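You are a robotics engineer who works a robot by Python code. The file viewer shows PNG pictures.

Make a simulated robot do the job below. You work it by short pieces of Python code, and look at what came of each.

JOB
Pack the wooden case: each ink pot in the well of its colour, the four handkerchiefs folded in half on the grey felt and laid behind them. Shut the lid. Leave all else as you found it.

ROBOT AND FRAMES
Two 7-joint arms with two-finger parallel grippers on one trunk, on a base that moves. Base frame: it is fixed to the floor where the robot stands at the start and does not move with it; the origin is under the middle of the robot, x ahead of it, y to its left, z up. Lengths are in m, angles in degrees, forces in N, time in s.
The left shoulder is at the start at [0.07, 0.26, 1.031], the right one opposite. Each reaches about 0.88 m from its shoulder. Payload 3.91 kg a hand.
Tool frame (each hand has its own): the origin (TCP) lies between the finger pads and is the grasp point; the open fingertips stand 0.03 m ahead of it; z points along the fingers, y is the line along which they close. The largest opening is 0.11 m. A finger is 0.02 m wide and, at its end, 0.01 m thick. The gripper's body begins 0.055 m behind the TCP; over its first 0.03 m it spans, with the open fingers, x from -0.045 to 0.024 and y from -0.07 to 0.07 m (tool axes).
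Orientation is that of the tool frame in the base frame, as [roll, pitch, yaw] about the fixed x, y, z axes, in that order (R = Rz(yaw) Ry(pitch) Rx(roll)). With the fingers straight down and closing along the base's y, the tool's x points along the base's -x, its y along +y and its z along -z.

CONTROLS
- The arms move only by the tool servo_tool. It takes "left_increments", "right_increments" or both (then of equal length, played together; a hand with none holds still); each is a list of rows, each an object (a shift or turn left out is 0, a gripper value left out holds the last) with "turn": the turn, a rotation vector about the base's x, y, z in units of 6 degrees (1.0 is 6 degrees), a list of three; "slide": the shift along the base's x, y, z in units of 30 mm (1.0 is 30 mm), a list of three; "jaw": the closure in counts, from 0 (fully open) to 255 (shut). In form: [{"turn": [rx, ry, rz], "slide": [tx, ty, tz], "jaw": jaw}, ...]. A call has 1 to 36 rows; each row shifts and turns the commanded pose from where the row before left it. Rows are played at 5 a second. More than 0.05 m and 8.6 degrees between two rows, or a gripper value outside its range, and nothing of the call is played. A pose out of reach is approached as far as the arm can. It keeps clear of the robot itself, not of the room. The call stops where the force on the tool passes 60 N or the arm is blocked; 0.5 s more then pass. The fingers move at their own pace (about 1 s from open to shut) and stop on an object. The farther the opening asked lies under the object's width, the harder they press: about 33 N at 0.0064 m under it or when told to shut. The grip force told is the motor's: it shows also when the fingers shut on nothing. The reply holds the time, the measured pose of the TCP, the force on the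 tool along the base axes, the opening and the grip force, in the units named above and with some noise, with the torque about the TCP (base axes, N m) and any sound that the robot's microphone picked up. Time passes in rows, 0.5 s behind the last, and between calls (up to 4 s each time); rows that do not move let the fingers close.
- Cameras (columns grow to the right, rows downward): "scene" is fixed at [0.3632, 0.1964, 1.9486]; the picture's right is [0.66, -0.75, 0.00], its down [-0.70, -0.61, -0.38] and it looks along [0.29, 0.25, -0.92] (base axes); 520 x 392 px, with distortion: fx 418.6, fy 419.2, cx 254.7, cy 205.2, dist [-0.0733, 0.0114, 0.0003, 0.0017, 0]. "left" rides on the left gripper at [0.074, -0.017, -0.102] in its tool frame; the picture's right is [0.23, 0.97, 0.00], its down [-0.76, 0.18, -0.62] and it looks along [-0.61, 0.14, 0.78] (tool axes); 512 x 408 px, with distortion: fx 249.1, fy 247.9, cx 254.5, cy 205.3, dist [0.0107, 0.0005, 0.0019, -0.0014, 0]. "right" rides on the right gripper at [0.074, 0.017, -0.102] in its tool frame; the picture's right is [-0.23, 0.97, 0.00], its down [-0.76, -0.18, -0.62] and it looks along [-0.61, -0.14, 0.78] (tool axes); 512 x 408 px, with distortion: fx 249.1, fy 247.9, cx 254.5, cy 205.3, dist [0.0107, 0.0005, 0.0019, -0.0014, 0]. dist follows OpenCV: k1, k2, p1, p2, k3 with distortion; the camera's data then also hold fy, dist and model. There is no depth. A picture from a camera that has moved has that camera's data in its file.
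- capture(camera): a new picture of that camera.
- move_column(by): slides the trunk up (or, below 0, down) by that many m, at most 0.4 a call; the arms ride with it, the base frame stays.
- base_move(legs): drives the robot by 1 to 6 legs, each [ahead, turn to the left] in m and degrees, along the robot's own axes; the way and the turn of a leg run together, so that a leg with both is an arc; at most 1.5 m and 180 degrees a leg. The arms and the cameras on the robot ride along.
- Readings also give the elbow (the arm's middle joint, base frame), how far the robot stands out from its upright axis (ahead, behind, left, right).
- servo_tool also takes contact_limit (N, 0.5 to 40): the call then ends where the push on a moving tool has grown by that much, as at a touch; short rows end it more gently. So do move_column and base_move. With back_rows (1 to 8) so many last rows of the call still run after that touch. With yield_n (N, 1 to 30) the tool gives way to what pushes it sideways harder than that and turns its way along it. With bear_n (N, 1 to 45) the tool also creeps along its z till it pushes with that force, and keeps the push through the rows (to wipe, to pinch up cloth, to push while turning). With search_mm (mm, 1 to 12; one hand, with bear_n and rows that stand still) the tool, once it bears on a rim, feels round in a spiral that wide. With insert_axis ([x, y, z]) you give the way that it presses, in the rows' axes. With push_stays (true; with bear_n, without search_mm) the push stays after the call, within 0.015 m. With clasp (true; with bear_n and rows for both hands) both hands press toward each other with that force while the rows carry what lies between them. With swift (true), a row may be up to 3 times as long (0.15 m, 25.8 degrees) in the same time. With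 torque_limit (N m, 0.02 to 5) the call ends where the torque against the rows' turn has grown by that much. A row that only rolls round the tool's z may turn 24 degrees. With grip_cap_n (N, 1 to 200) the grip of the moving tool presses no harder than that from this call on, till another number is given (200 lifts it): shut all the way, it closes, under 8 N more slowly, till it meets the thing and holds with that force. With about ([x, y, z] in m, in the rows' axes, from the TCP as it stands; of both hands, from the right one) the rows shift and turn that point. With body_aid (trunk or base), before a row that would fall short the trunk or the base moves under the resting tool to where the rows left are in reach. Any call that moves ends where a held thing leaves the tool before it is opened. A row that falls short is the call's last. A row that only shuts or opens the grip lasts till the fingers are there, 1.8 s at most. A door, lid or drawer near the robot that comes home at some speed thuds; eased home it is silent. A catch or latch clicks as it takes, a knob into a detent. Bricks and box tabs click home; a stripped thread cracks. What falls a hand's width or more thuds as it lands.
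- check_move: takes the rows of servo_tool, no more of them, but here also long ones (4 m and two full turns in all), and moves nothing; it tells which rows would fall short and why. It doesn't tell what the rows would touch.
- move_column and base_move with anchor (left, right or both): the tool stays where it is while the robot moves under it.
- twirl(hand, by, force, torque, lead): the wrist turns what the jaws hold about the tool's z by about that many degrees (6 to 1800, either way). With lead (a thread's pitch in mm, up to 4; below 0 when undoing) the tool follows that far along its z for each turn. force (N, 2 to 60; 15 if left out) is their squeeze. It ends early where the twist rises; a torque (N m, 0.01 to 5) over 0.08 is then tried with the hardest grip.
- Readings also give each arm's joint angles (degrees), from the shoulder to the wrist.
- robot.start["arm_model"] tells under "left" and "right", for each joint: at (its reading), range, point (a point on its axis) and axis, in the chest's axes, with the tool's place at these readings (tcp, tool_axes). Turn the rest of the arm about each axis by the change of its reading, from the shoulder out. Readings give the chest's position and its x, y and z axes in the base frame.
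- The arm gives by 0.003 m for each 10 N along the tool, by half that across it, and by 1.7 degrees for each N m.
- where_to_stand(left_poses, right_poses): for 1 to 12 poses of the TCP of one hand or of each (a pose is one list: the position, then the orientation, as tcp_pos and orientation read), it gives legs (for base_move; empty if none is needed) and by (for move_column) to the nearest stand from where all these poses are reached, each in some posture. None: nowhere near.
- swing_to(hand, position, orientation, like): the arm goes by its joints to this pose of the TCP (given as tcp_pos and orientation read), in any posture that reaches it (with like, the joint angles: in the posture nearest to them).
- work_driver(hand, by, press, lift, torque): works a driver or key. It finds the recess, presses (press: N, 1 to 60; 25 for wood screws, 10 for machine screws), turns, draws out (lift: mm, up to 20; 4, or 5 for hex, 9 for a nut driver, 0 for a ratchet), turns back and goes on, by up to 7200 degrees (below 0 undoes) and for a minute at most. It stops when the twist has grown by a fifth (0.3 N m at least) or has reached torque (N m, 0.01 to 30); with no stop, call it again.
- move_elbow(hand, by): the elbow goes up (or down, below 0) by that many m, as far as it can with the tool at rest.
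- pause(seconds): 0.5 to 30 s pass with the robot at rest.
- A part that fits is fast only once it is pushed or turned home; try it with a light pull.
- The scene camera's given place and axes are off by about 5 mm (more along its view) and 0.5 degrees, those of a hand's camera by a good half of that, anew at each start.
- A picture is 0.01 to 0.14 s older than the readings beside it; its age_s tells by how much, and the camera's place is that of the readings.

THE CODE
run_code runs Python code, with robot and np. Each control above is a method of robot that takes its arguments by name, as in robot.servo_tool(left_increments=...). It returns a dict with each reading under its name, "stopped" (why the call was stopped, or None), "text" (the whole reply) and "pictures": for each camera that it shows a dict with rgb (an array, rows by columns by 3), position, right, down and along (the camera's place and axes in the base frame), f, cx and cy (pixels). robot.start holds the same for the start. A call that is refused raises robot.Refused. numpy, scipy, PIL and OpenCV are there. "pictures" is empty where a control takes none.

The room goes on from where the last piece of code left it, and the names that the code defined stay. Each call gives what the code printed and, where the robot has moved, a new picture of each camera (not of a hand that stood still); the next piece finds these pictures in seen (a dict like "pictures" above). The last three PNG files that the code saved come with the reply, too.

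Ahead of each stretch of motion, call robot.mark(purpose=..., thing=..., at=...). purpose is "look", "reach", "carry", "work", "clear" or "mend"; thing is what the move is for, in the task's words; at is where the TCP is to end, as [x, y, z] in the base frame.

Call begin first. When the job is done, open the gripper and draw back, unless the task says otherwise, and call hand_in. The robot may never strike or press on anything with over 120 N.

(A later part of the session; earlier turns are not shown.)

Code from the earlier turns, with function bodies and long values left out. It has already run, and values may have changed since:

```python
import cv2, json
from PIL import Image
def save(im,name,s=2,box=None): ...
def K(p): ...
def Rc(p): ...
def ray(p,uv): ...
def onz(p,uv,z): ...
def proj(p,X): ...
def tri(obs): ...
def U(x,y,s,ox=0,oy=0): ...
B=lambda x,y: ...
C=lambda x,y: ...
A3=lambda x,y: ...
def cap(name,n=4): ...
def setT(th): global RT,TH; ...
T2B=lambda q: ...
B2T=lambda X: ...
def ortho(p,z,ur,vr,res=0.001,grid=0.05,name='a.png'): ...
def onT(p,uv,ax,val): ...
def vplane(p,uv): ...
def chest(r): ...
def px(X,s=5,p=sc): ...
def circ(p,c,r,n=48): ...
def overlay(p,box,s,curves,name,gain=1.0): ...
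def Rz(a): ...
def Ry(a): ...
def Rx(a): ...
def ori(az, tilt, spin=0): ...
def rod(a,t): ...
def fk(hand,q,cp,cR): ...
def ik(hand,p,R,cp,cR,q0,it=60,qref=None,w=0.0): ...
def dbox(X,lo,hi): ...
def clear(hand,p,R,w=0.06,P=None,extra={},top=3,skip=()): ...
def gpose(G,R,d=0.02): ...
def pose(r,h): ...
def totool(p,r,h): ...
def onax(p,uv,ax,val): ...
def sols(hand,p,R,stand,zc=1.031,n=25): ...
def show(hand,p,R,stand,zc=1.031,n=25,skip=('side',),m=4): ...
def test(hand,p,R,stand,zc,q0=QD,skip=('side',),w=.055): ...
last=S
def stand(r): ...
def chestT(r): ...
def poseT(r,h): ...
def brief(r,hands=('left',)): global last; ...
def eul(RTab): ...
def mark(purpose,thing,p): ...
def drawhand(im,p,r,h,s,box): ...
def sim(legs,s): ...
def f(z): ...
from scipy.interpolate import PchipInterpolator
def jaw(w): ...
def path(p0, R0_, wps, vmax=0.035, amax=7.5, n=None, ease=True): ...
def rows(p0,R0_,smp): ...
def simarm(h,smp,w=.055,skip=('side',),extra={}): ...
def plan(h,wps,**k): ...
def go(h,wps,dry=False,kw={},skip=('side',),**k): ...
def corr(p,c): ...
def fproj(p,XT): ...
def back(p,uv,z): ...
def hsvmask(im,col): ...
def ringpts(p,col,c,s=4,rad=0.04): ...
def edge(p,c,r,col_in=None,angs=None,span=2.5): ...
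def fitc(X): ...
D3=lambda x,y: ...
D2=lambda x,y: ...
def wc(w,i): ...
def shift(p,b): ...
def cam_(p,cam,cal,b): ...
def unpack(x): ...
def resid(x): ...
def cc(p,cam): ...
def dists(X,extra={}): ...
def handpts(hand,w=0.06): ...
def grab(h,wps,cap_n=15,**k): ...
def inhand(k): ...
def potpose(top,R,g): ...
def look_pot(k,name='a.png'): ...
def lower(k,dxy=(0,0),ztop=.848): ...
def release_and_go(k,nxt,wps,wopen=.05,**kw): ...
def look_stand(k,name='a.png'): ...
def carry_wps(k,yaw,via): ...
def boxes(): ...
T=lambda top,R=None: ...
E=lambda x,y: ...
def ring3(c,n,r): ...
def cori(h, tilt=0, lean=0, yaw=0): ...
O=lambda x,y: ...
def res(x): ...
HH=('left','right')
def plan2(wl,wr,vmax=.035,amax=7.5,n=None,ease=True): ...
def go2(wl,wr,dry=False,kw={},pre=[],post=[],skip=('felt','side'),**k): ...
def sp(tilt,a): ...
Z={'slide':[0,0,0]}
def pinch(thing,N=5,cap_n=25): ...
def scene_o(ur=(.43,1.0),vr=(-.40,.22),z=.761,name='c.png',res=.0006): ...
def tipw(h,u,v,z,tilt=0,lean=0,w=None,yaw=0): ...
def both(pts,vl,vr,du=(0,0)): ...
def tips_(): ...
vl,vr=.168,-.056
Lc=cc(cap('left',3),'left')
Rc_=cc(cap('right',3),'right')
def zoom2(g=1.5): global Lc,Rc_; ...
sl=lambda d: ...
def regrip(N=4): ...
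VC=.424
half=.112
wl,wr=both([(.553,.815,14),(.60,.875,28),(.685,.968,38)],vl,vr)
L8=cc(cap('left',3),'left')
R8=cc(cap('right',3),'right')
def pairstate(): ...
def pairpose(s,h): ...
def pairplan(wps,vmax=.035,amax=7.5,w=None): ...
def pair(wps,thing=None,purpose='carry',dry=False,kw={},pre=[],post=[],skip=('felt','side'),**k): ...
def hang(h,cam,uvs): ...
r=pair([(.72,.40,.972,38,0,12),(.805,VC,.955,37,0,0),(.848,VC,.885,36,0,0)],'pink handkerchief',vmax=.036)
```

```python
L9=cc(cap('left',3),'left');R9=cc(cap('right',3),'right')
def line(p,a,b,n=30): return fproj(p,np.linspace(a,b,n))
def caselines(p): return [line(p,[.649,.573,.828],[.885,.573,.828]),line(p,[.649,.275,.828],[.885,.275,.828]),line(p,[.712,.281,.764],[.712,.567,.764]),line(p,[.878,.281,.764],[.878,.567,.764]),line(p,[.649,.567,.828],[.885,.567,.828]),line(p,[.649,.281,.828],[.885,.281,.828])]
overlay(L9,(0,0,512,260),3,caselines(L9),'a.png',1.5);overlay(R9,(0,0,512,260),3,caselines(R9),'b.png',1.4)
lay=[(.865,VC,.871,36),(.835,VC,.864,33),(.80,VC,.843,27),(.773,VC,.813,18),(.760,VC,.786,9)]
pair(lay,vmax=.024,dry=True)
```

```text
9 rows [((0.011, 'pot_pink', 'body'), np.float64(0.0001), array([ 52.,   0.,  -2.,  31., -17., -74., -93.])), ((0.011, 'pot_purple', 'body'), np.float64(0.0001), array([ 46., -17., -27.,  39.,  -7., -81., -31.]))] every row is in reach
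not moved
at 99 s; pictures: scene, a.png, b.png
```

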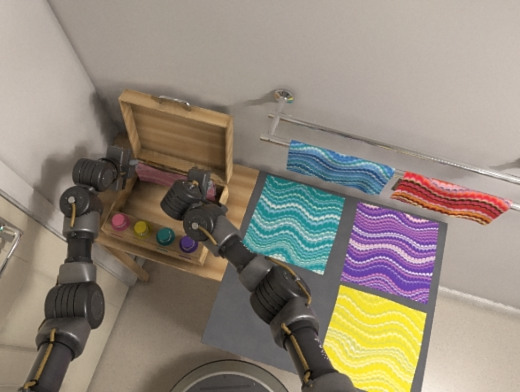

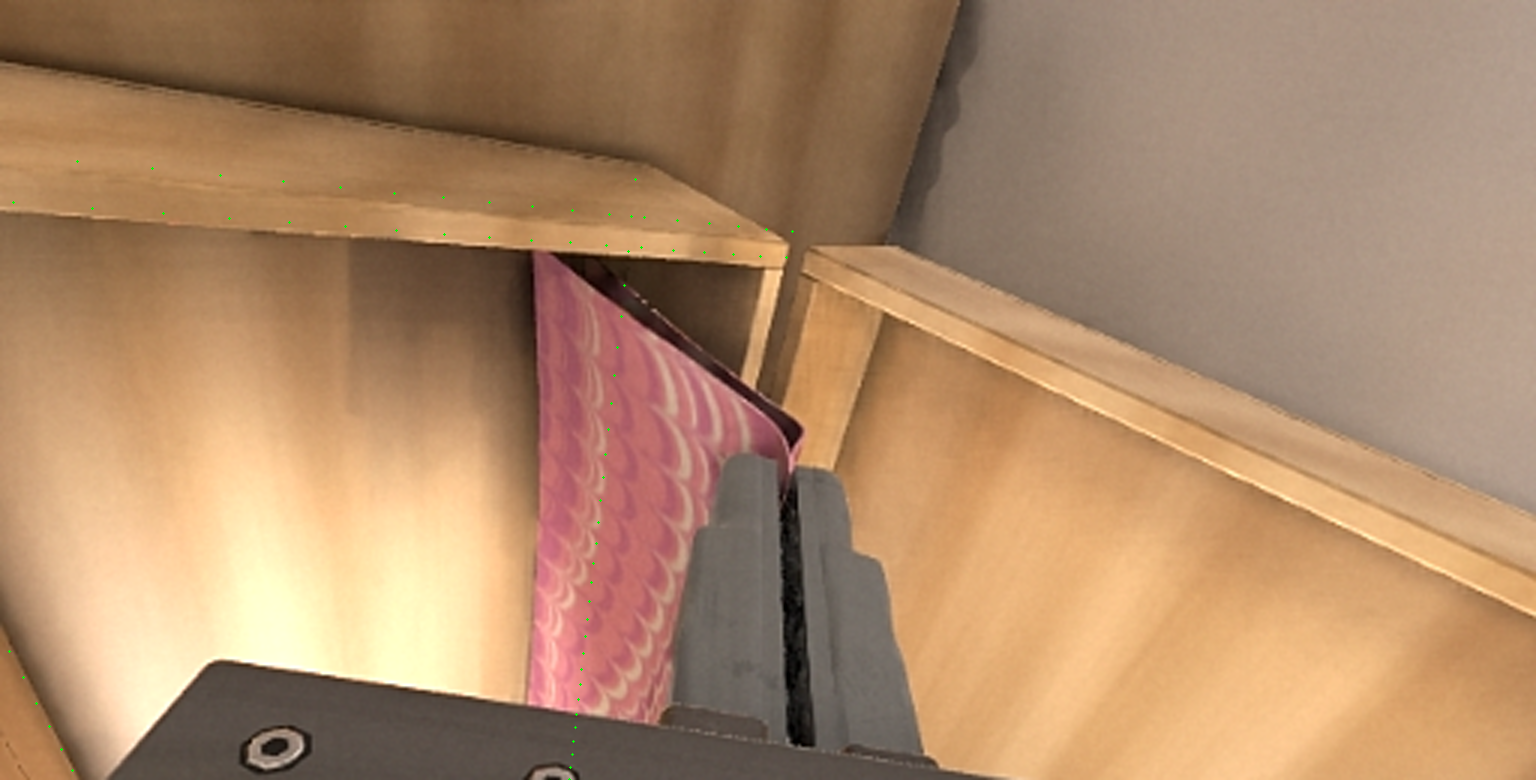

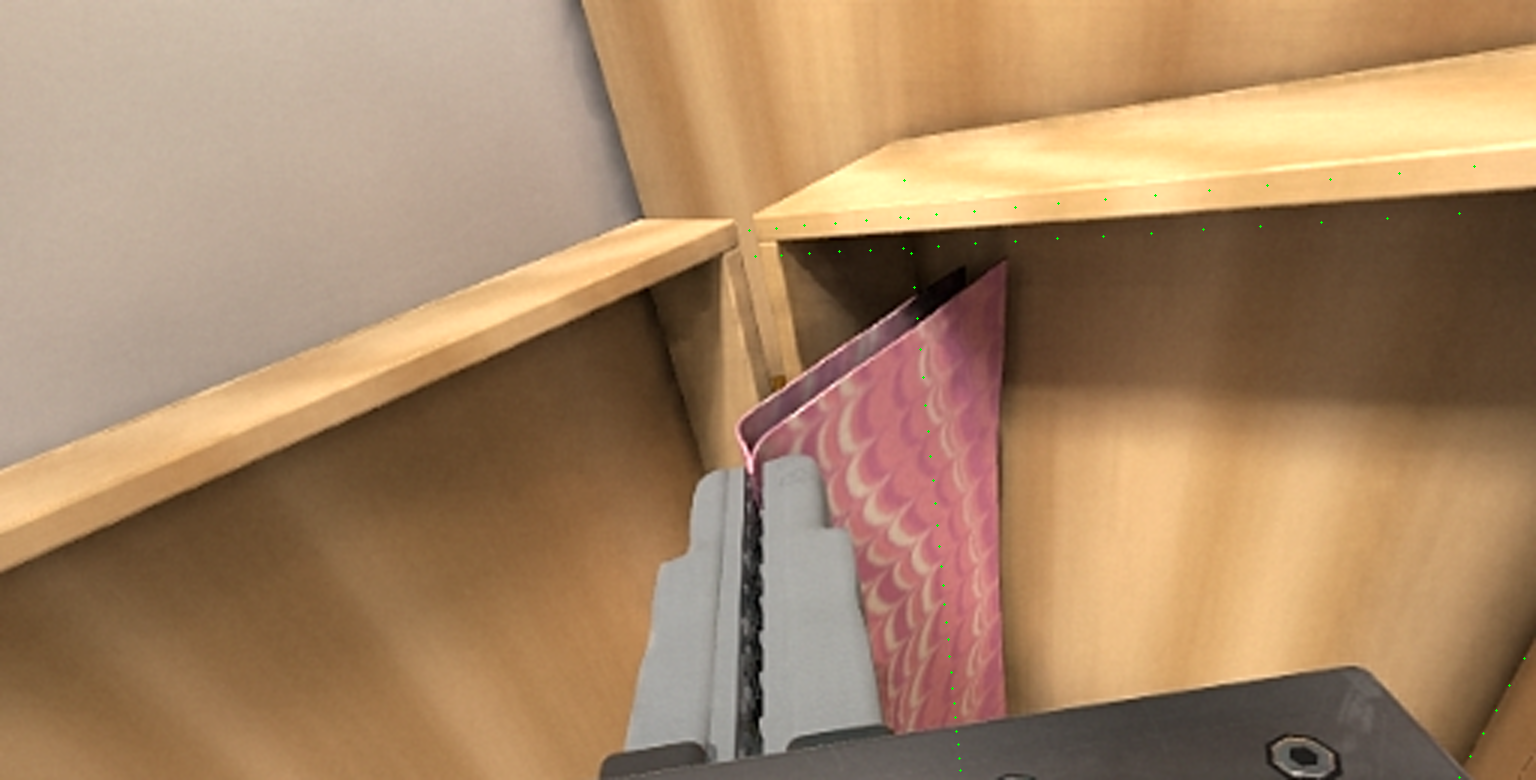

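```python
VC=.4225
lay=[(.865,VC,.871,36),(.835,VC,.864,33),(.80,VC,.843,27),(.773,VC,.813,18),(.760,VC,.786,9)]
r=pair(lay,'pink handkerchief',vmax=.022)
```

```text
9 rows [((0.011, 'pot_pink', 'body'), np.float64(0.0001), array([ 52.,  -0.,  -2.,  32., -17., -74., -93.])), ((0.011, 'pot_purple', 'body'), np.float64(0.0001), array([ 46., -17., -27.,  40.,  -7., -81., -31.]))] every row is in reach
stopped: None | t 102.0 stand [ 0.1652  0.0766 20.5   ] zc 1.281 | sound []
  left p [0.7557 0.5338 0.8162] zax [ 0.156 -0.    -0.988] F [0.2 0.4 0.2] w 0.0019 g 33.6 q [51.8, 0.2, -2.5, 31.5, -18.3, -73.9, -91.0] elb [0.44 0.46 1.07]
  right p [0.7556 0.3111 0.8154] zax [ 0.153  0.001 -0.988] F [ 0.4  0.1 -0.2] w 0.0019 g 32.8 q [45.7, -17.0, -26.6, 39.5, -7.7, -81.4, -31.0] elb [0.54 0.07 1.05]
pair [ 0.7603  0.4225  0.7862  8.9     0.0424 -0.0516  0.2226]
at 102 s; pictures: scene, right, left
```

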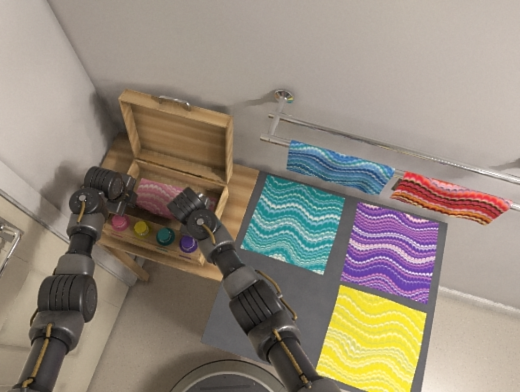

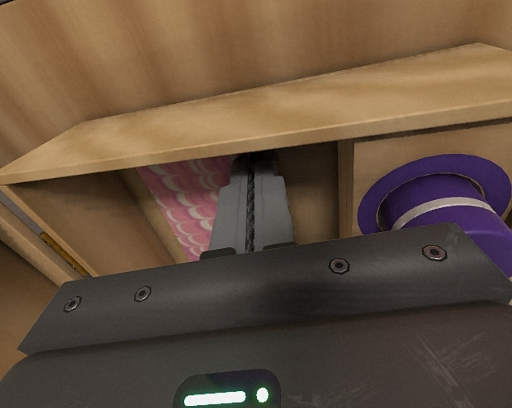

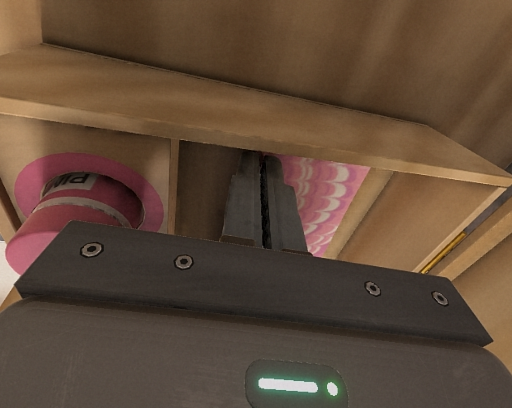

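```python
r=pair([(.762,VC,.82,11),(.755,VC,.885,20)],'pink handkerchief','clear',pre=[{'jaw':jaw(.032)}],vmax=.028)
def look3(ur=(.62,.92),vr=(.24,.62),z=.766):
    global Lc,Rc_,Sc
    Lc=cc(cap('left',3),'left');Rc_=cc(cap('right',3),'right');Sc=cc(cap('scene',3),'scene')
    a=ortho(Lc,z,ur,vr,.0006,name=None);b=ortho(Rc_,z,ur,vr,.0006,name=None)
    save(np.clip(Lc['rgb'][:280]*1.6,0,255).astype(np.uint8),'a.png',2.5);save(np.clip(Rc_['rgb'][:280]*1.4,0,255).astype(np.uint8),'b.png',2.5)
    ortho(Sc,z,ur,vr,.0005,name='c.png')
look3()
```

```text
5 rows [((0.021, 'cL', 'fing'), np.float64(0.0001), array([ 42.,  -3.,  10.,  66., -30., -90., -88.])), ((0.018, 'cR', 'fing'), np.float64(0.0), array([ 42., -13., -37.,  67.,  -7., -98., -25.]))] every row is in reach
stopped: None | t 104.2 stand [ 0.1653  0.0767 20.5   ] zc 1.2813 | sound []
  left p [0.7452 0.5342 0.9135] zax [ 0.339 -0.002 -0.941] F [0.4 0.2 0.2] w 0.0319 g 0.1 q [42.3, -3.4, 10.2, 66.9, -26.2, -90.8, -91.1] elb [0.4  0.43 1.02]
  right p [0.7451 0.3103 0.9129] zax [ 0.335 -0.001 -0.942] F [ 0.4  0.1 -0.5] w 0.0319 g 0.0 q [42.3, -12.6, -36.0, 67.1, -7.6, -97.8, -25.3] elb [0.53 0.04 1.03]
pair [ 0.7552  0.4222  0.885  19.7    -0.0654 -0.0563  0.2239]
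at 104 s; pictures: scene, right, left, a.png, b.png, c.png
```

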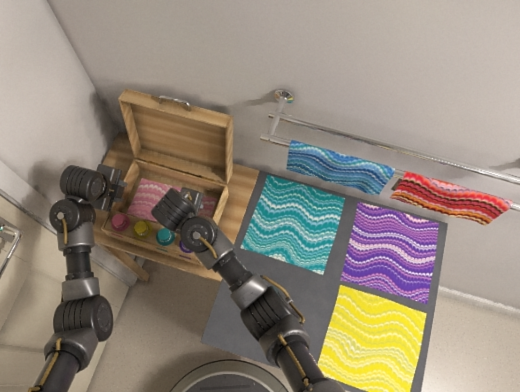

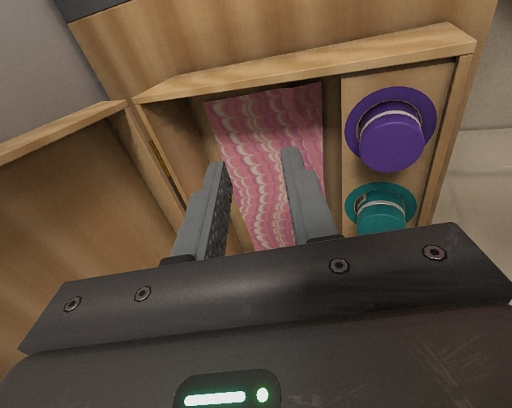

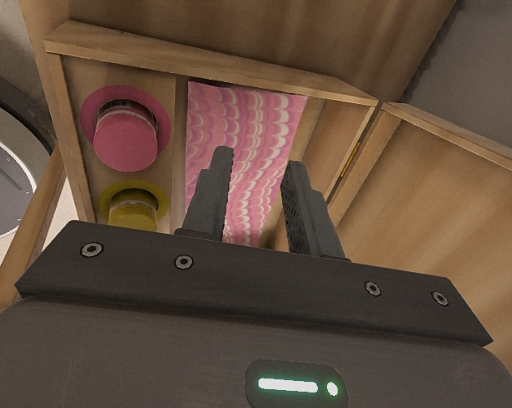

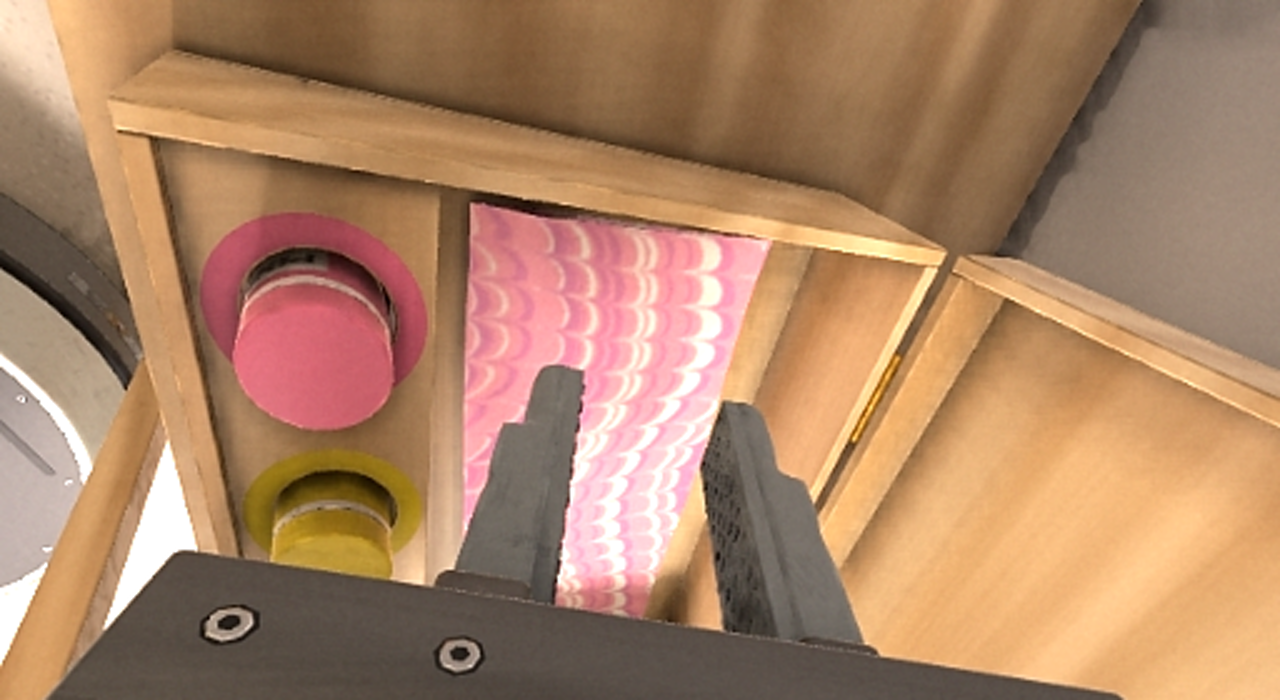

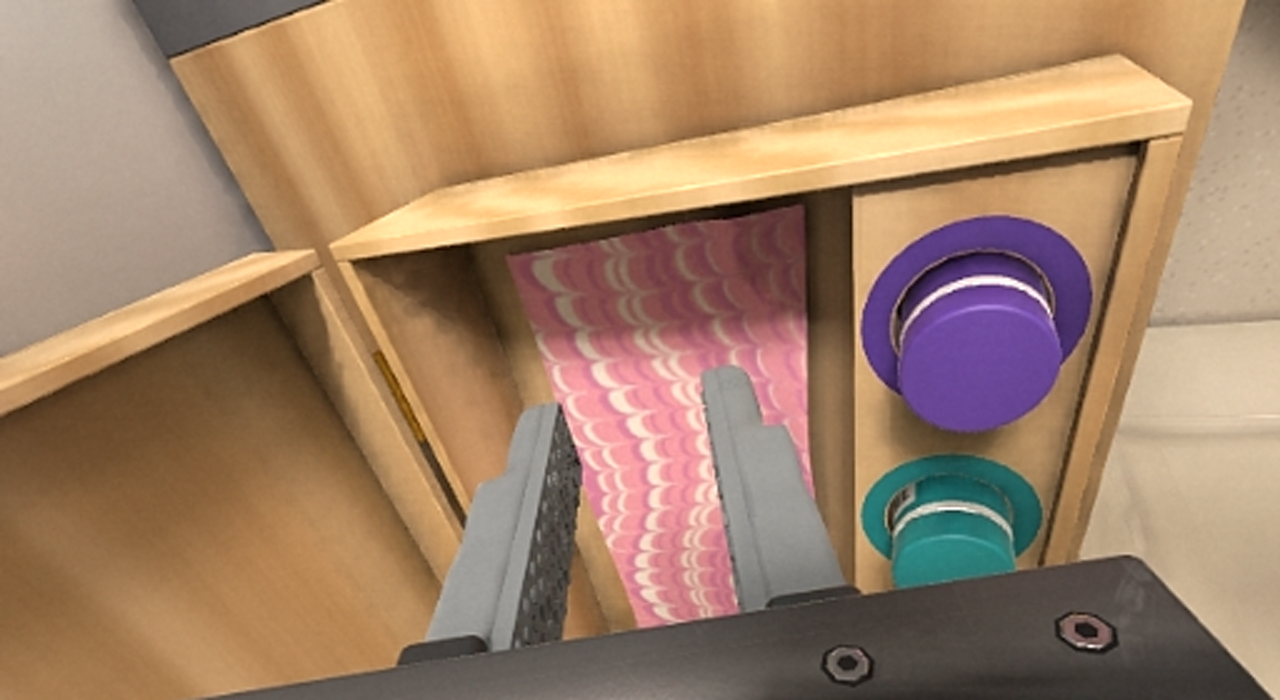

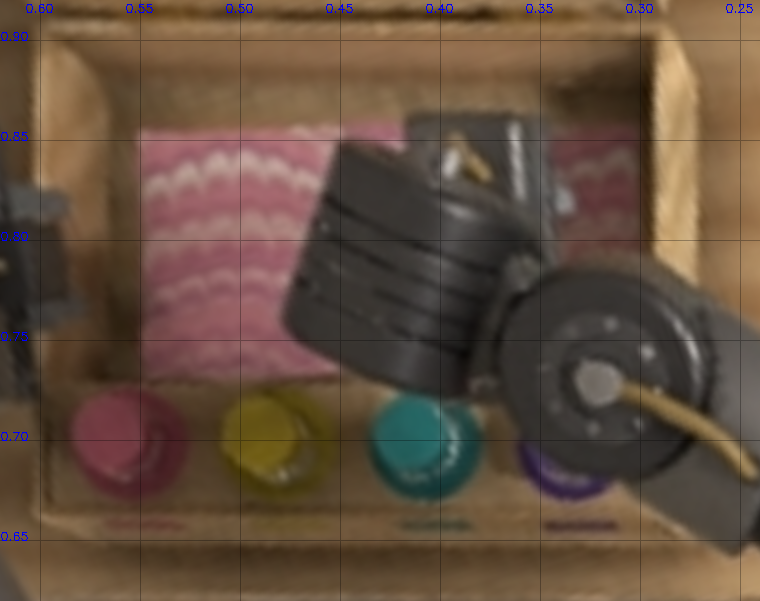

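```python
def preturn(c,dh):
    b=stand(last)[:2];q=Rz(-dh)@np.r_[np.array(c[:2])-b,0];return b+q[:2]
dh=-5-stand(last)[2];c=preturn([.725,.058],dh);print(c,dh)
r=pair([(c[0],c[1],.888,24,0,-dh)],'teal handkerchief','reach',w=.04,vmax=.04)
if r:
    mark('reach','teal handkerchief',[.71,.17,.915])
    r=robot.base_move(legs=[[0,dh]]);brief(r,HH);print(pairstate())
```

```text
[0.6785 0.3008] -25.500000000000004
7 rows [((0.025, 'pot_pink', 'fing'), np.float64(0.0001), array([  19.,   -1.,  -18.,  109.,  -17., -105.,  -51.])), ((0.034, 'pot_purple', 'fing'), np.float64(0.0), array([  22.,   -6.,  -19.,  101.,  -22., -102.,  -54.]))] every row is in reach
stopped: None | t 106.0 stand [ 0.1653  0.0767 20.5   ] zc 1.2813 | sound []
  left p [0.6187 0.3962 0.9153] zax [ 0.364  0.175 -0.915] F [ 0.   0.  -0.1] w 0.0397 g 0.2 q [18.7, -1.2, -17.3, 108.7, -17.8, -105.5, -51.0] elb [0.28 0.38 0.93]
  right p [0.7152 0.1951 0.9158] zax [ 0.371  0.179 -0.911] F [ 0.5  0.3 -0.2] w 0.04 g 0.1 q [21.9, -5.9, -18.7, 101.7, -22.1, -101.6, -54.3] elb [ 0.46 -0.04  0.94]
pair [ 0.678   0.3009  0.8882 24.0499  0.0162 25.6877  0.2231]
stopped: None | t 108.1 stand [ 0.1669  0.0762 -5.2   ] zc 1.2813 | sound []
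  left p [0.7128 0.1669 0.9152] zax [ 0.404  0.    -0.915] F [-0.1 -0.2  0.5] w 0.0397 g 0.1 q [18.8, -1.3, -17.2, 108.5, -17.8, -105.5, -51.2] elb [0.41 0.3  0.93]
  right p [ 0.7125 -0.056   0.9158] zax [ 0.412 -0.001 -0.911] F [ 0.6  0.1 -0.3] w 0.04 g 0.1 q [22.1, -5.9, -18.8, 101.5, -22.1, -101.6, -54.1] elb [ 0.38 -0.16  0.94]
[ 0.7249  0.0554  0.8881 24.0499 -0.0038 -0.018   0.2229]
at 108 s; pictures: scene, right, left
```

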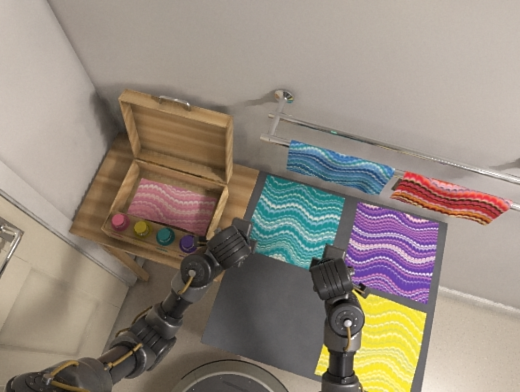

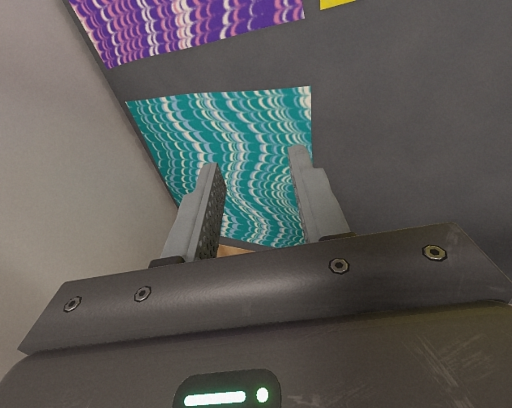

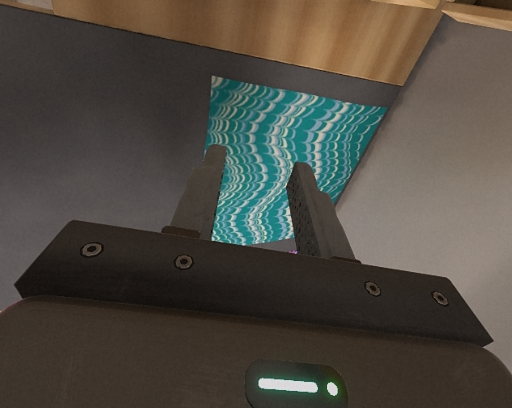

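```python
def corners(col,h,cam,z=.761):
    # outline of the cloth in a hand picture, back-projected on the felt
    im=cam['rgb'];hs=cv2.cvtColor(cv2.resize(im,None,fx=3,fy=3,interpolation=cv2.INTER_CUBIC),cv2.COLOR_RGB2HSV).astype(int)
    return hs
Lc=cc(seen['left'],'left');Rc_=cc(seen['right'],'right')
a=back(Lc,[(212,76),(389,107)],.761);b=back(Rc_,[(311,86),(125,101)],.761);print(a,b)
r=pair([(.752,.058,.81,9,0,-1),(.762,.058,.765,0,0,-1.4)],'teal handkerchief','reach',vmax=.03,dry=False)
```

```text
[[0.7311 0.1848 0.761 ]
 [0.9828 0.1774 0.761 ]] [[ 0.7225 -0.0635  0.761 ]
 [ 0.9724 -0.073   0.761 ]]
6 rows [((0.056, 'rail', 'wr'), np.float64(0.0), array([ 31.,  -6.,  -6.,  66., -16., -98., -62.])), ((0.061, 'rail', 'wr'), np.float64(0.0001), array([ 37., -10., -12.,  54., -18., -93., -59.]))] every row is in reach
stopped: None | t 109.8 stand [ 0.1668  0.0762 -5.2   ] zc 1.2813 | sound []
  left p [0.7648 0.1702 0.7955] zax [-0.002 -0.002 -1.   ] F [0.  0.1 0.3] w 0.0397 g 0.1 q [30.8, -6.5, -6.1, 66.3, -16.3, -98.1, -61.4] elb [0.47 0.26 0.97]
  right p [ 0.7593 -0.0528  0.7955] zax [ 0. -0. -1.] F [ 0.5 -0.1 -0.3] w 0.04 g 0.0 q [36.9, -10.5, -12.2, 54.3, -18.8, -92.6, -59.0] elb [ 0.46 -0.14  1.  ]
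pair [ 0.7621  0.0587  0.7655 -0.0499 -0.0501 -1.3986  0.223 ]
at 110 s; pictures: scene, right, left
```

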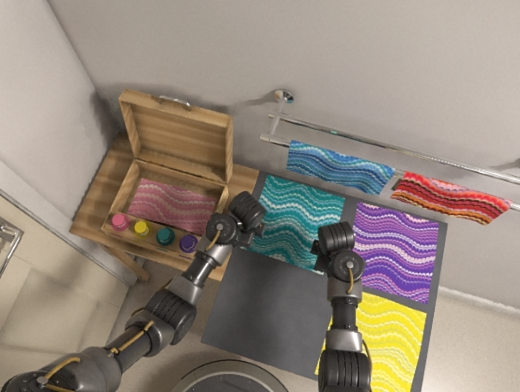

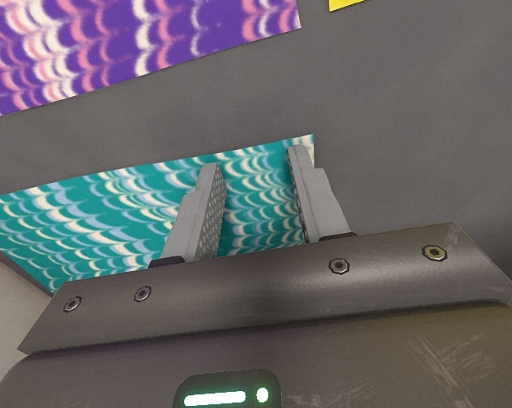

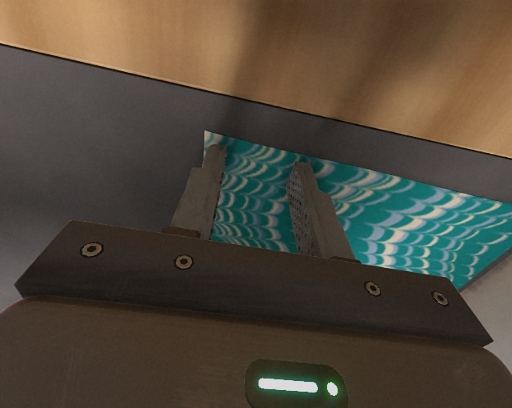

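```python
s=pairstate()
r=pair([(s[0]-.14,s[1]-.002,s[2],0,0,s[5]+2.1)],'teal handkerchief','work',vmax=.024,pre=[Z,Z],kw=dict(bear_n=3))
if r and r['stopped'] is None:
    s=pairstate()
    r=pair([(s[0]+.003,s[1],.775,0,0,s[5]),(.67,s[1],.782,0,0,0),(.711,.0545,.775,0,0,0)],'teal handkerchief','reach',vmax=.03)
```

```text
8 rows [((0.054, 'pot_purple', 'cam'), np.float64(0.0001), array([   8.,   -7.,  -10.,   99.,  -17., -109.,  -57.])), ((0.072, 'rail', 'wr'), np.float64(0.0001), array([  13.,  -10.,  -12.,   91.,  -24., -108.,  -59.]))] every row is in reach
stopped: stopped in row 10 (right hand): the arm was blocked; the commanded pose is now the measured one | t 112.2 stand [ 0.1668  0.0762 -5.2   ] zc 1.2812 | sound []
  left p [0.6545 0.1685 0.7916] zax [ 0.007  0.003 -1.   ] F [ 0.5 -0.2  0.6] w 0.0397 g 0.0 q [13.2, -7.1, -9.1, 92.2, -17.8, -106.8, -57.3] elb [0.37 0.27 0.92]
  right p [ 0.6577 -0.0557  0.7919] zax [ 0.005 -0.    -1.   ] F [ 0.2  0.  -0.5] w 0.04 g 0.1 q [18.5, -10.0, -11.7, 83.3, -23.4, -104.4, -58.0] elb [ 0.36 -0.13  0.94]
pair [0.6563 0.0565 0.7618 0.3515 0.0948 0.7936 0.2243]
at 112 s; pictures: scene, right, left
```

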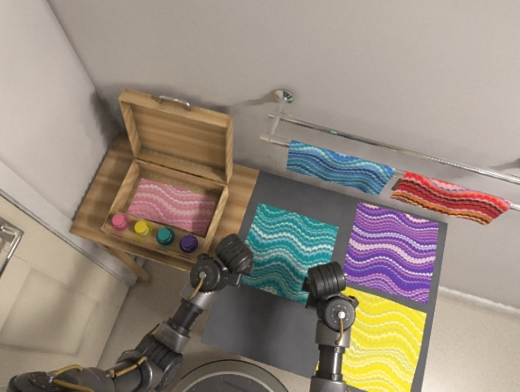

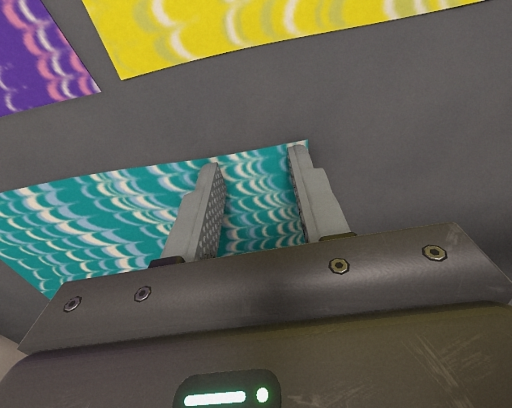

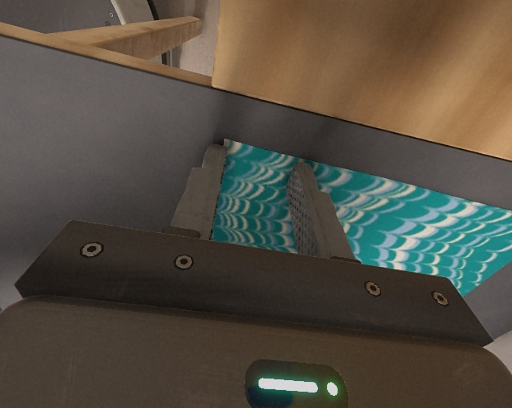

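```python
Lc=cc(seen['left'],'left');Rc_=cc(seen['right'],'right')
print(back(Lc,[(224,139)],.761),back(Rc_,[(307,140)],.761))
scene_o((.55,1.0),(-.15,.27),res=.0005);
print(r['text'][:300])
```

```text
[[0.6324 0.1828 0.761 ]] [[ 0.6257 -0.0666  0.761 ]]
time_s: 112.2
left_tcp_pos: [0.5316, 0.4174, 0.7916]
left_orientation: [179.6, -0.2, 113.6]
left_contact_force: [0.6, 0.0, 0.6]
left_ft_torque: [0.0, 0.06, 0.01]
left_width: 0.0397
left_finger_force: 0.0
left_joint angles: [13.2, -7.1, -9.1, 92.2, -17.8, -106.8, -57.3]
left_elbow: [0.229, 0.393, 0.9
at 112 s; pictures: c.png
```

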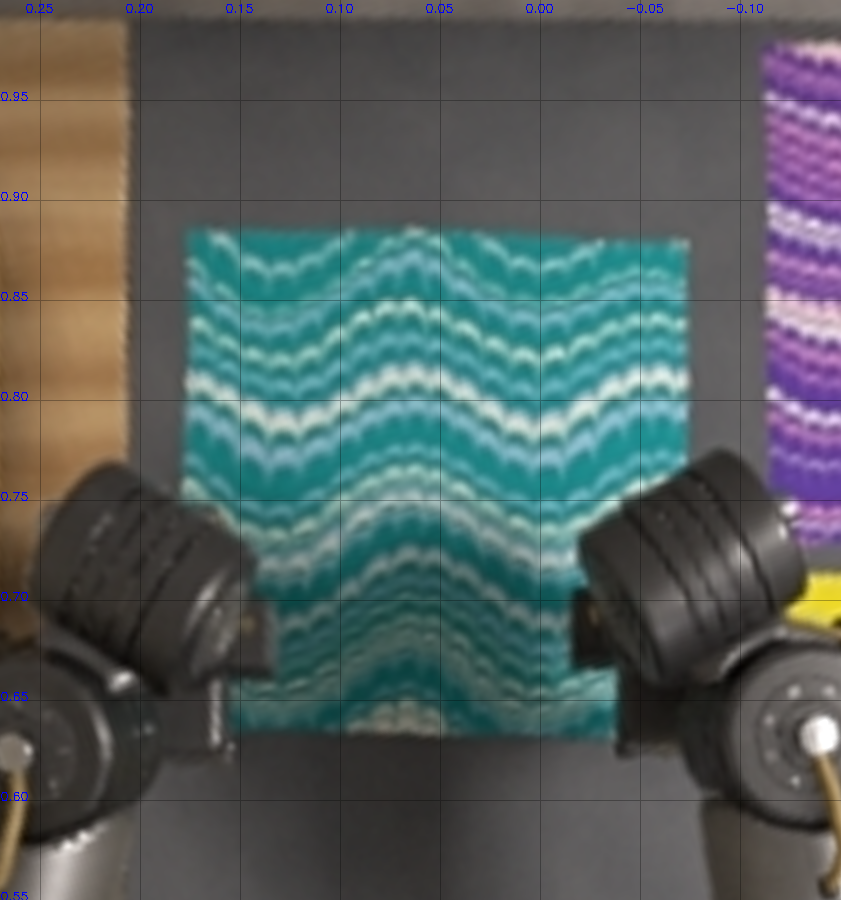

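```python
s=pairstate()
r=pair([(s[0]+.002,s[1],.774,0,0,s[5]),(.705,.055,.783,0,0,-.5),(.752,.0533,.775,0,0,-1.7),(.7545,.053,.766,0,0,-1.7,.225)],'teal handkerchief','reach',vmax=.024)
save(seen['left']['rgb'],'tmp.png',1) if False else None
Lc=cc(cap('left',2),'left');Rc_=cc(cap('right',2),'right')
def edge_view(ur,name='a.png',z=.761):
    t=tips_();ims=[]
    for cam,tt in ((Lc,t[0]),(Rc_,t[1])):
        ims.append(ortho(cam,z,ur,(round(tt[1]-.05,2),round(tt[1]-.05,2)+.10),.0004,grid=.01,name='tmp_.jpg'));ims[-1]=np.array(Image.open('tmp_.jpg'))
    n=min(i.shape[0] for i in ims);Image.fromarray(np.hstack([i[:n] for i in ims])).save(name)
edge_view((.61,.90));print(tips_())
```

```text
7 rows [((0.062, 'cR', 'cam'), np.float64(0.0), array([ 30.,  -7.,  -7.,  68., -17., -99., -61.])), ((0.069, 'rail', 'wr'), np.float64(0.0), array([ 35., -10., -11.,  58., -20., -94., -59.]))] every row is in reach
stopped: None | t 114.3 stand [ 0.1668  0.0762 -5.2   ] zc 1.2815 | sound []
  left p [0.759  0.1649 0.7959] zax [-0.005  0.002 -1.   ] F [ 0.2 -0.1  0.3] w 0.0397 g 0.0 q [30.2, -6.8, -6.6, 67.3, -16.8, -98.8, -60.4] elb [0.47 0.26 0.97]
  right p [ 0.7517 -0.059   0.7957] zax [-0.004 -0.002 -1.   ] F [0.3 0.1 0.1] w 0.04 g 0.0 q [34.7, -10.3, -12.7, 58.2, -13.3, -94.6, -63.8] elb [ 0.45 -0.14  0.99]
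pair [ 0.7552  0.053   0.7658 -0.2503 -0.0013 -1.8613  0.2242]
[[ 0.7588  0.165   0.7659]
 [ 0.7516 -0.0591  0.7657]]
at 114 s; pictures: scene, right, left, a.png
```

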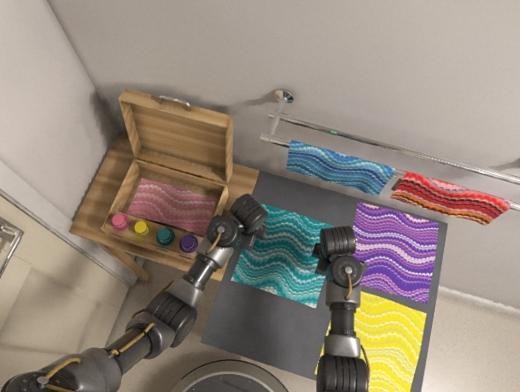

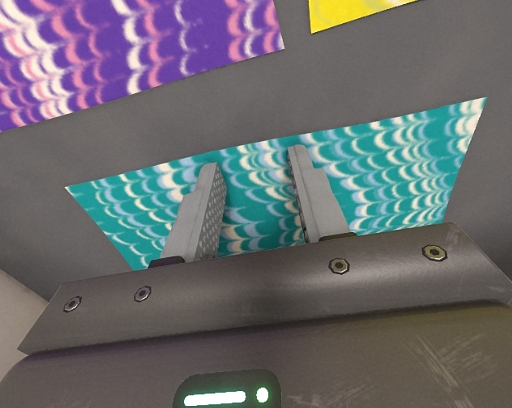

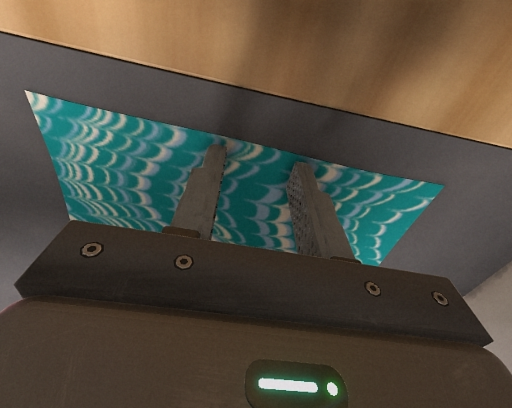

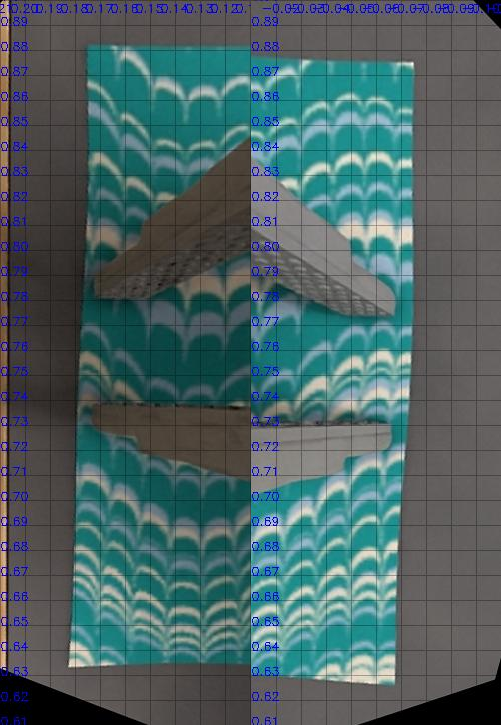

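```python
def pinch(thing,d=(0,0),N=5):
    mark('work',thing,poseT(last,'left')[0]-[0,0,.004])
    a={h+'_increments':[{'slide':sl([dd,0,0])},Z,Z,{'jaw':255},Z] for h,dd in zip(HH,d)}
    r=robot.servo_tool(**a,bear_n=N);brief(r,HH);return r
r=pinch('teal handkerchief',(-.001,-.001))
Lc=cc(cap('left',2),'left');Rc_=cc(cap('right',2),'right');edge_view((.61,.90));print(tips_())
```

```text
stopped: None | t 116.8 stand [ 0.1669  0.0762 -5.2   ] zc 1.2815 | sound []
  left p [0.7572 0.1651 0.7913] zax [-0.  0. -1.] F [-0.1  0.8  4.2] w 0.0019 g 32.6 q [29.8, -6.6, -6.8, 67.1, -17.1, -97.9, -60.4] elb [0.47 0.26 0.97]
  right p [ 0.7497 -0.0589  0.7914] zax [ 0.005 -0.004 -1.   ] F [-0.6 -0.8  6.2] w 0.0019 g 33.1 q [34.3, -10.0, -13.3, 58.2, -13.4, -93.6, -63.5] elb [ 0.45 -0.14  0.99]
[[ 0.7572  0.1651  0.7613]
 [ 0.7499 -0.059   0.7614]]
at 117 s; pictures: scene, right, left, a.png
```

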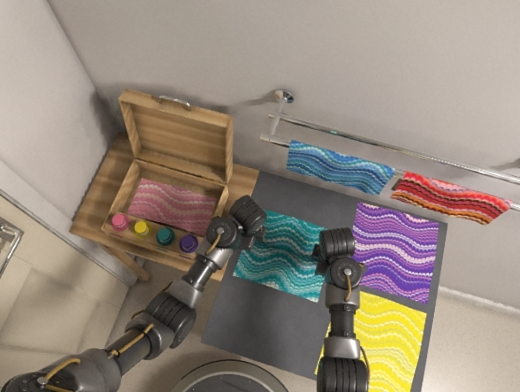

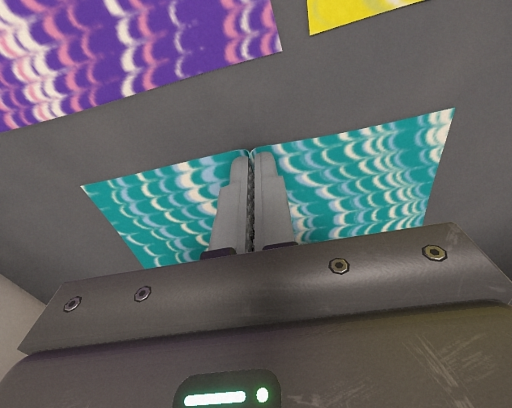

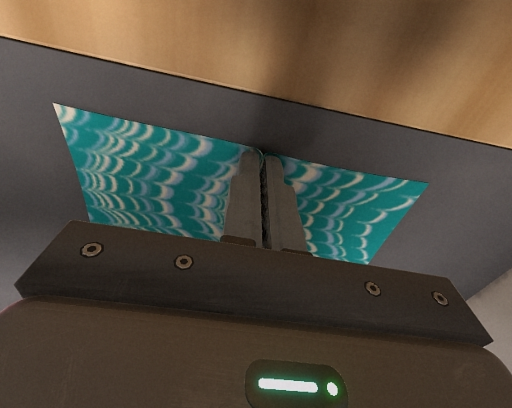

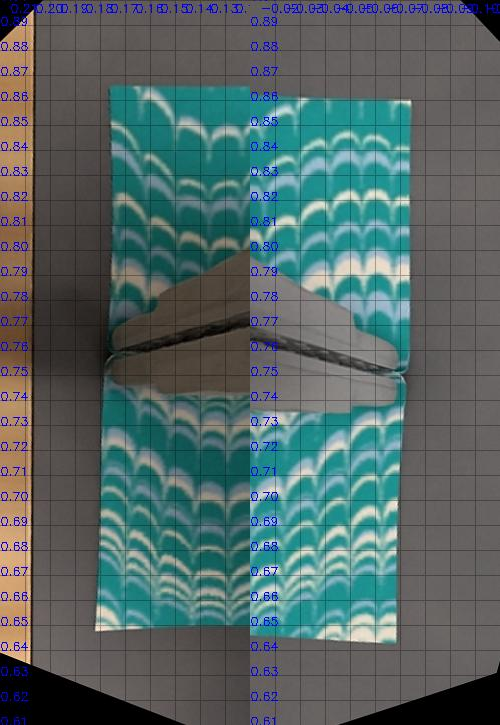

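```python
def fold(thing,dv=0,yaw_end=None,fw=0,**k):
    s=pairstate();y=s[5];ye=y if yaw_end is None else yaw_end
    def P(du,z,tilt,f): 
        q=s[:2]+(Rz(y)@[du,0,0])[:2]+[0,dv*f];return (q[0],q[1],z,tilt,0,y+(ye-y)*f)
    wps=[P(.1*fw,.80,8,0),P(.5*fw,.85,18,0),P(fw-.005,.877,23,.3),P(fw-.03,.877,24,1),P(fw-.062,.863,24,1),P(fw-.095,.83,20,1),P(fw-.12,.795,12,1),P(fw-.138,.767,2,1)]
    return pair(wps,thing,'work',vmax=.022,**k)
r=fold('teal handkerchief');zoom2()
```

```text
16 rows [((0.068, 'cR', 'cam'), np.float64(0.0), array([   7.,   -6.,  -11.,  101.,  -17., -108.,  -59.])), ((0.079, 'rail', 'wr'), np.float64(0.0), array([  11.,   -7.,  -18.,   95.,  -13., -107.,  -62.]))] every row is in reach
stopped: None | t 120.5 stand [ 0.1669  0.0762 -5.2   ] zc 1.2815 | sound []
  left p [0.6181 0.1697 0.794 ] zax [ 0.035 -0.001 -0.999] F [ 0.5 -0.3  0.4] w 0.0019 g 33.0 q [7.3, -6.2, -11.5, 100.4, -17.3, -107.7, -58.1] elb [0.33 0.28 0.91]
  right p [ 0.6112 -0.0552  0.7938] zax [ 0.031  0.001 -1.   ] F [0.4 0.2 0.1] w 0.0019 g 32.9 q [10.9, -7.4, -17.4, 95.0, -14.6, -106.3, -60.9] elb [ 0.32 -0.14  0.92]
pair [ 0.6157  0.0572  0.7639  1.9001  0.0477 -1.7786  0.225 ]
at 121 s; pictures: scene, right, left, a.png, b.png
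```

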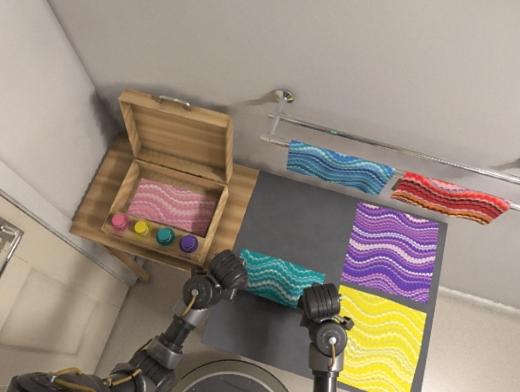

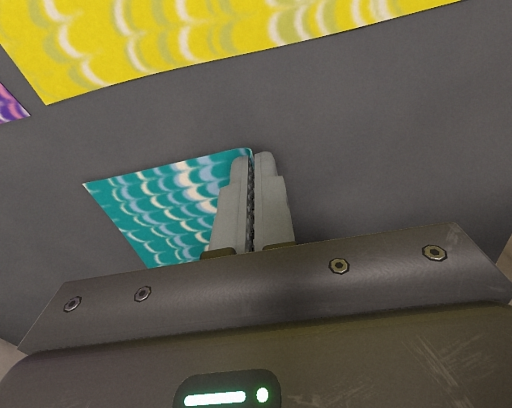

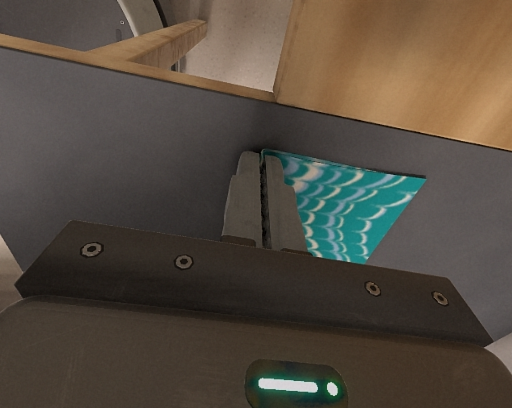

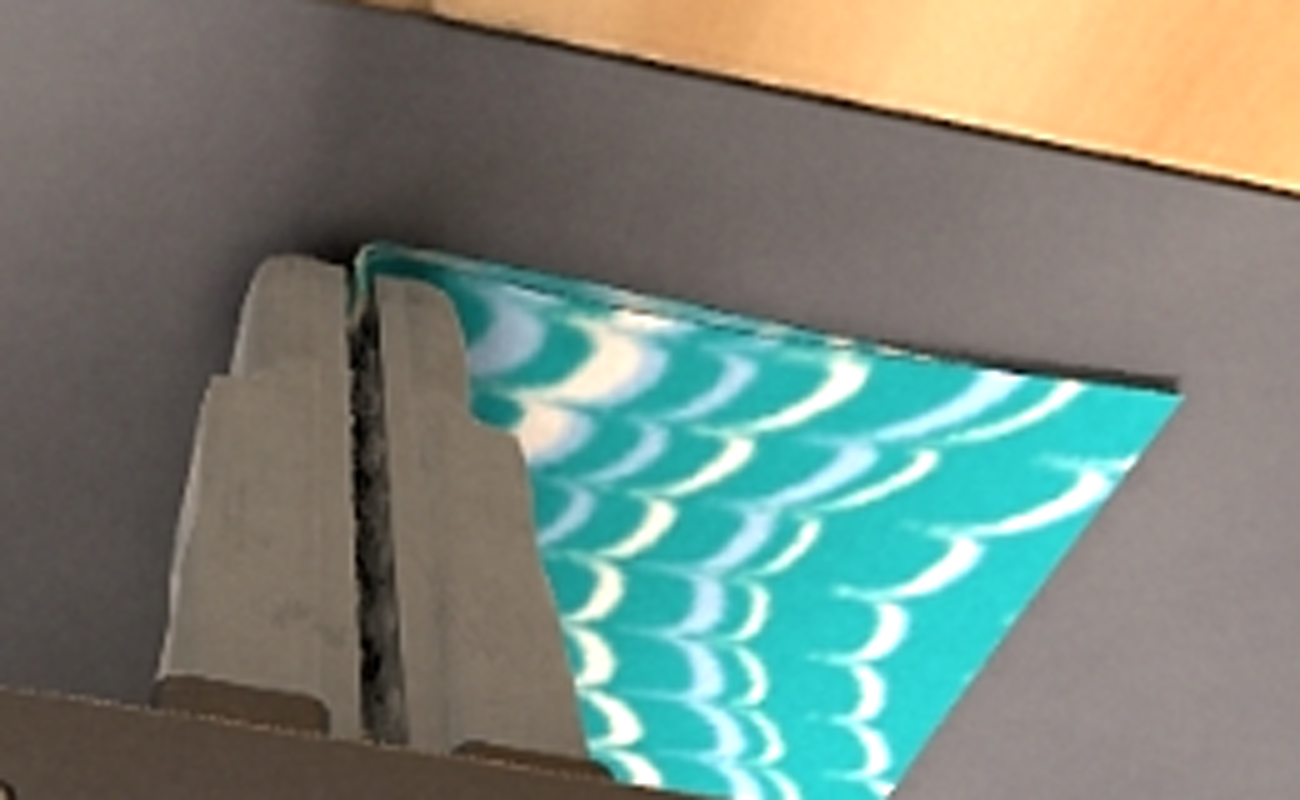

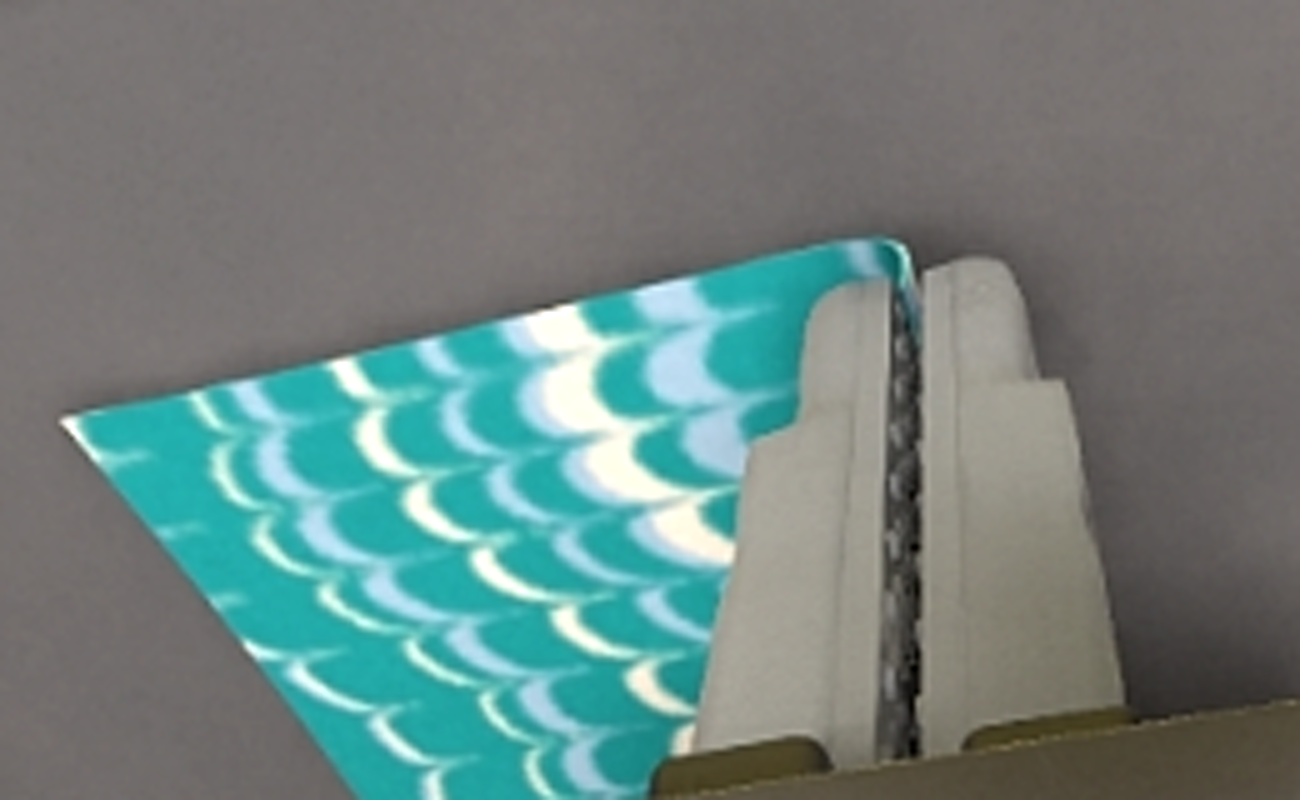

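```python
def letgo(thing):
    s=pairstate();dz=.769-s[2];Q=Rz(s[5])
    mark('clear',thing,poseT(last,'left')[0]+[-.004,0,dz])
    rw=[{'slide':sl(Q@[-.001,0,dz*.7]),'jaw':jaw(.022)},{'slide':sl(Q@[-.003,0,dz*.3]),'jaw':jaw(.032)},Z,Z,Z,Z]
    r=robot.servo_tool(left_increments=rw,right_increments=rw);brief(r,HH);return r
r=letgo('teal handkerchief');zoom2()
```

```text
stopped: None | t 121.8 stand [ 0.1669  0.0762 -5.2   ] zc 1.2815 | sound []
  left p [0.6145 0.1701 0.7989] zax [ 0.035 -0.001 -0.999] F [ 0.3 -0.1  0.2] w 0.0319 g 0.1 q [6.9, -6.4, -11.4, 101.8, -17.3, -108.7, -58.3] elb [0.33 0.27 0.91]
  right p [ 0.607  -0.055   0.7988] zax [ 0.031  0.001 -1.   ] F [ 0.5 -0.3  0. ] w 0.0319 g 0.0 q [10.3, -7.5, -17.4, 96.5, -14.7, -107.4, -60.9] elb [ 0.31 -0.14  0.92]
at 122 s; pictures: scene, right, left, a.png, b.png
```

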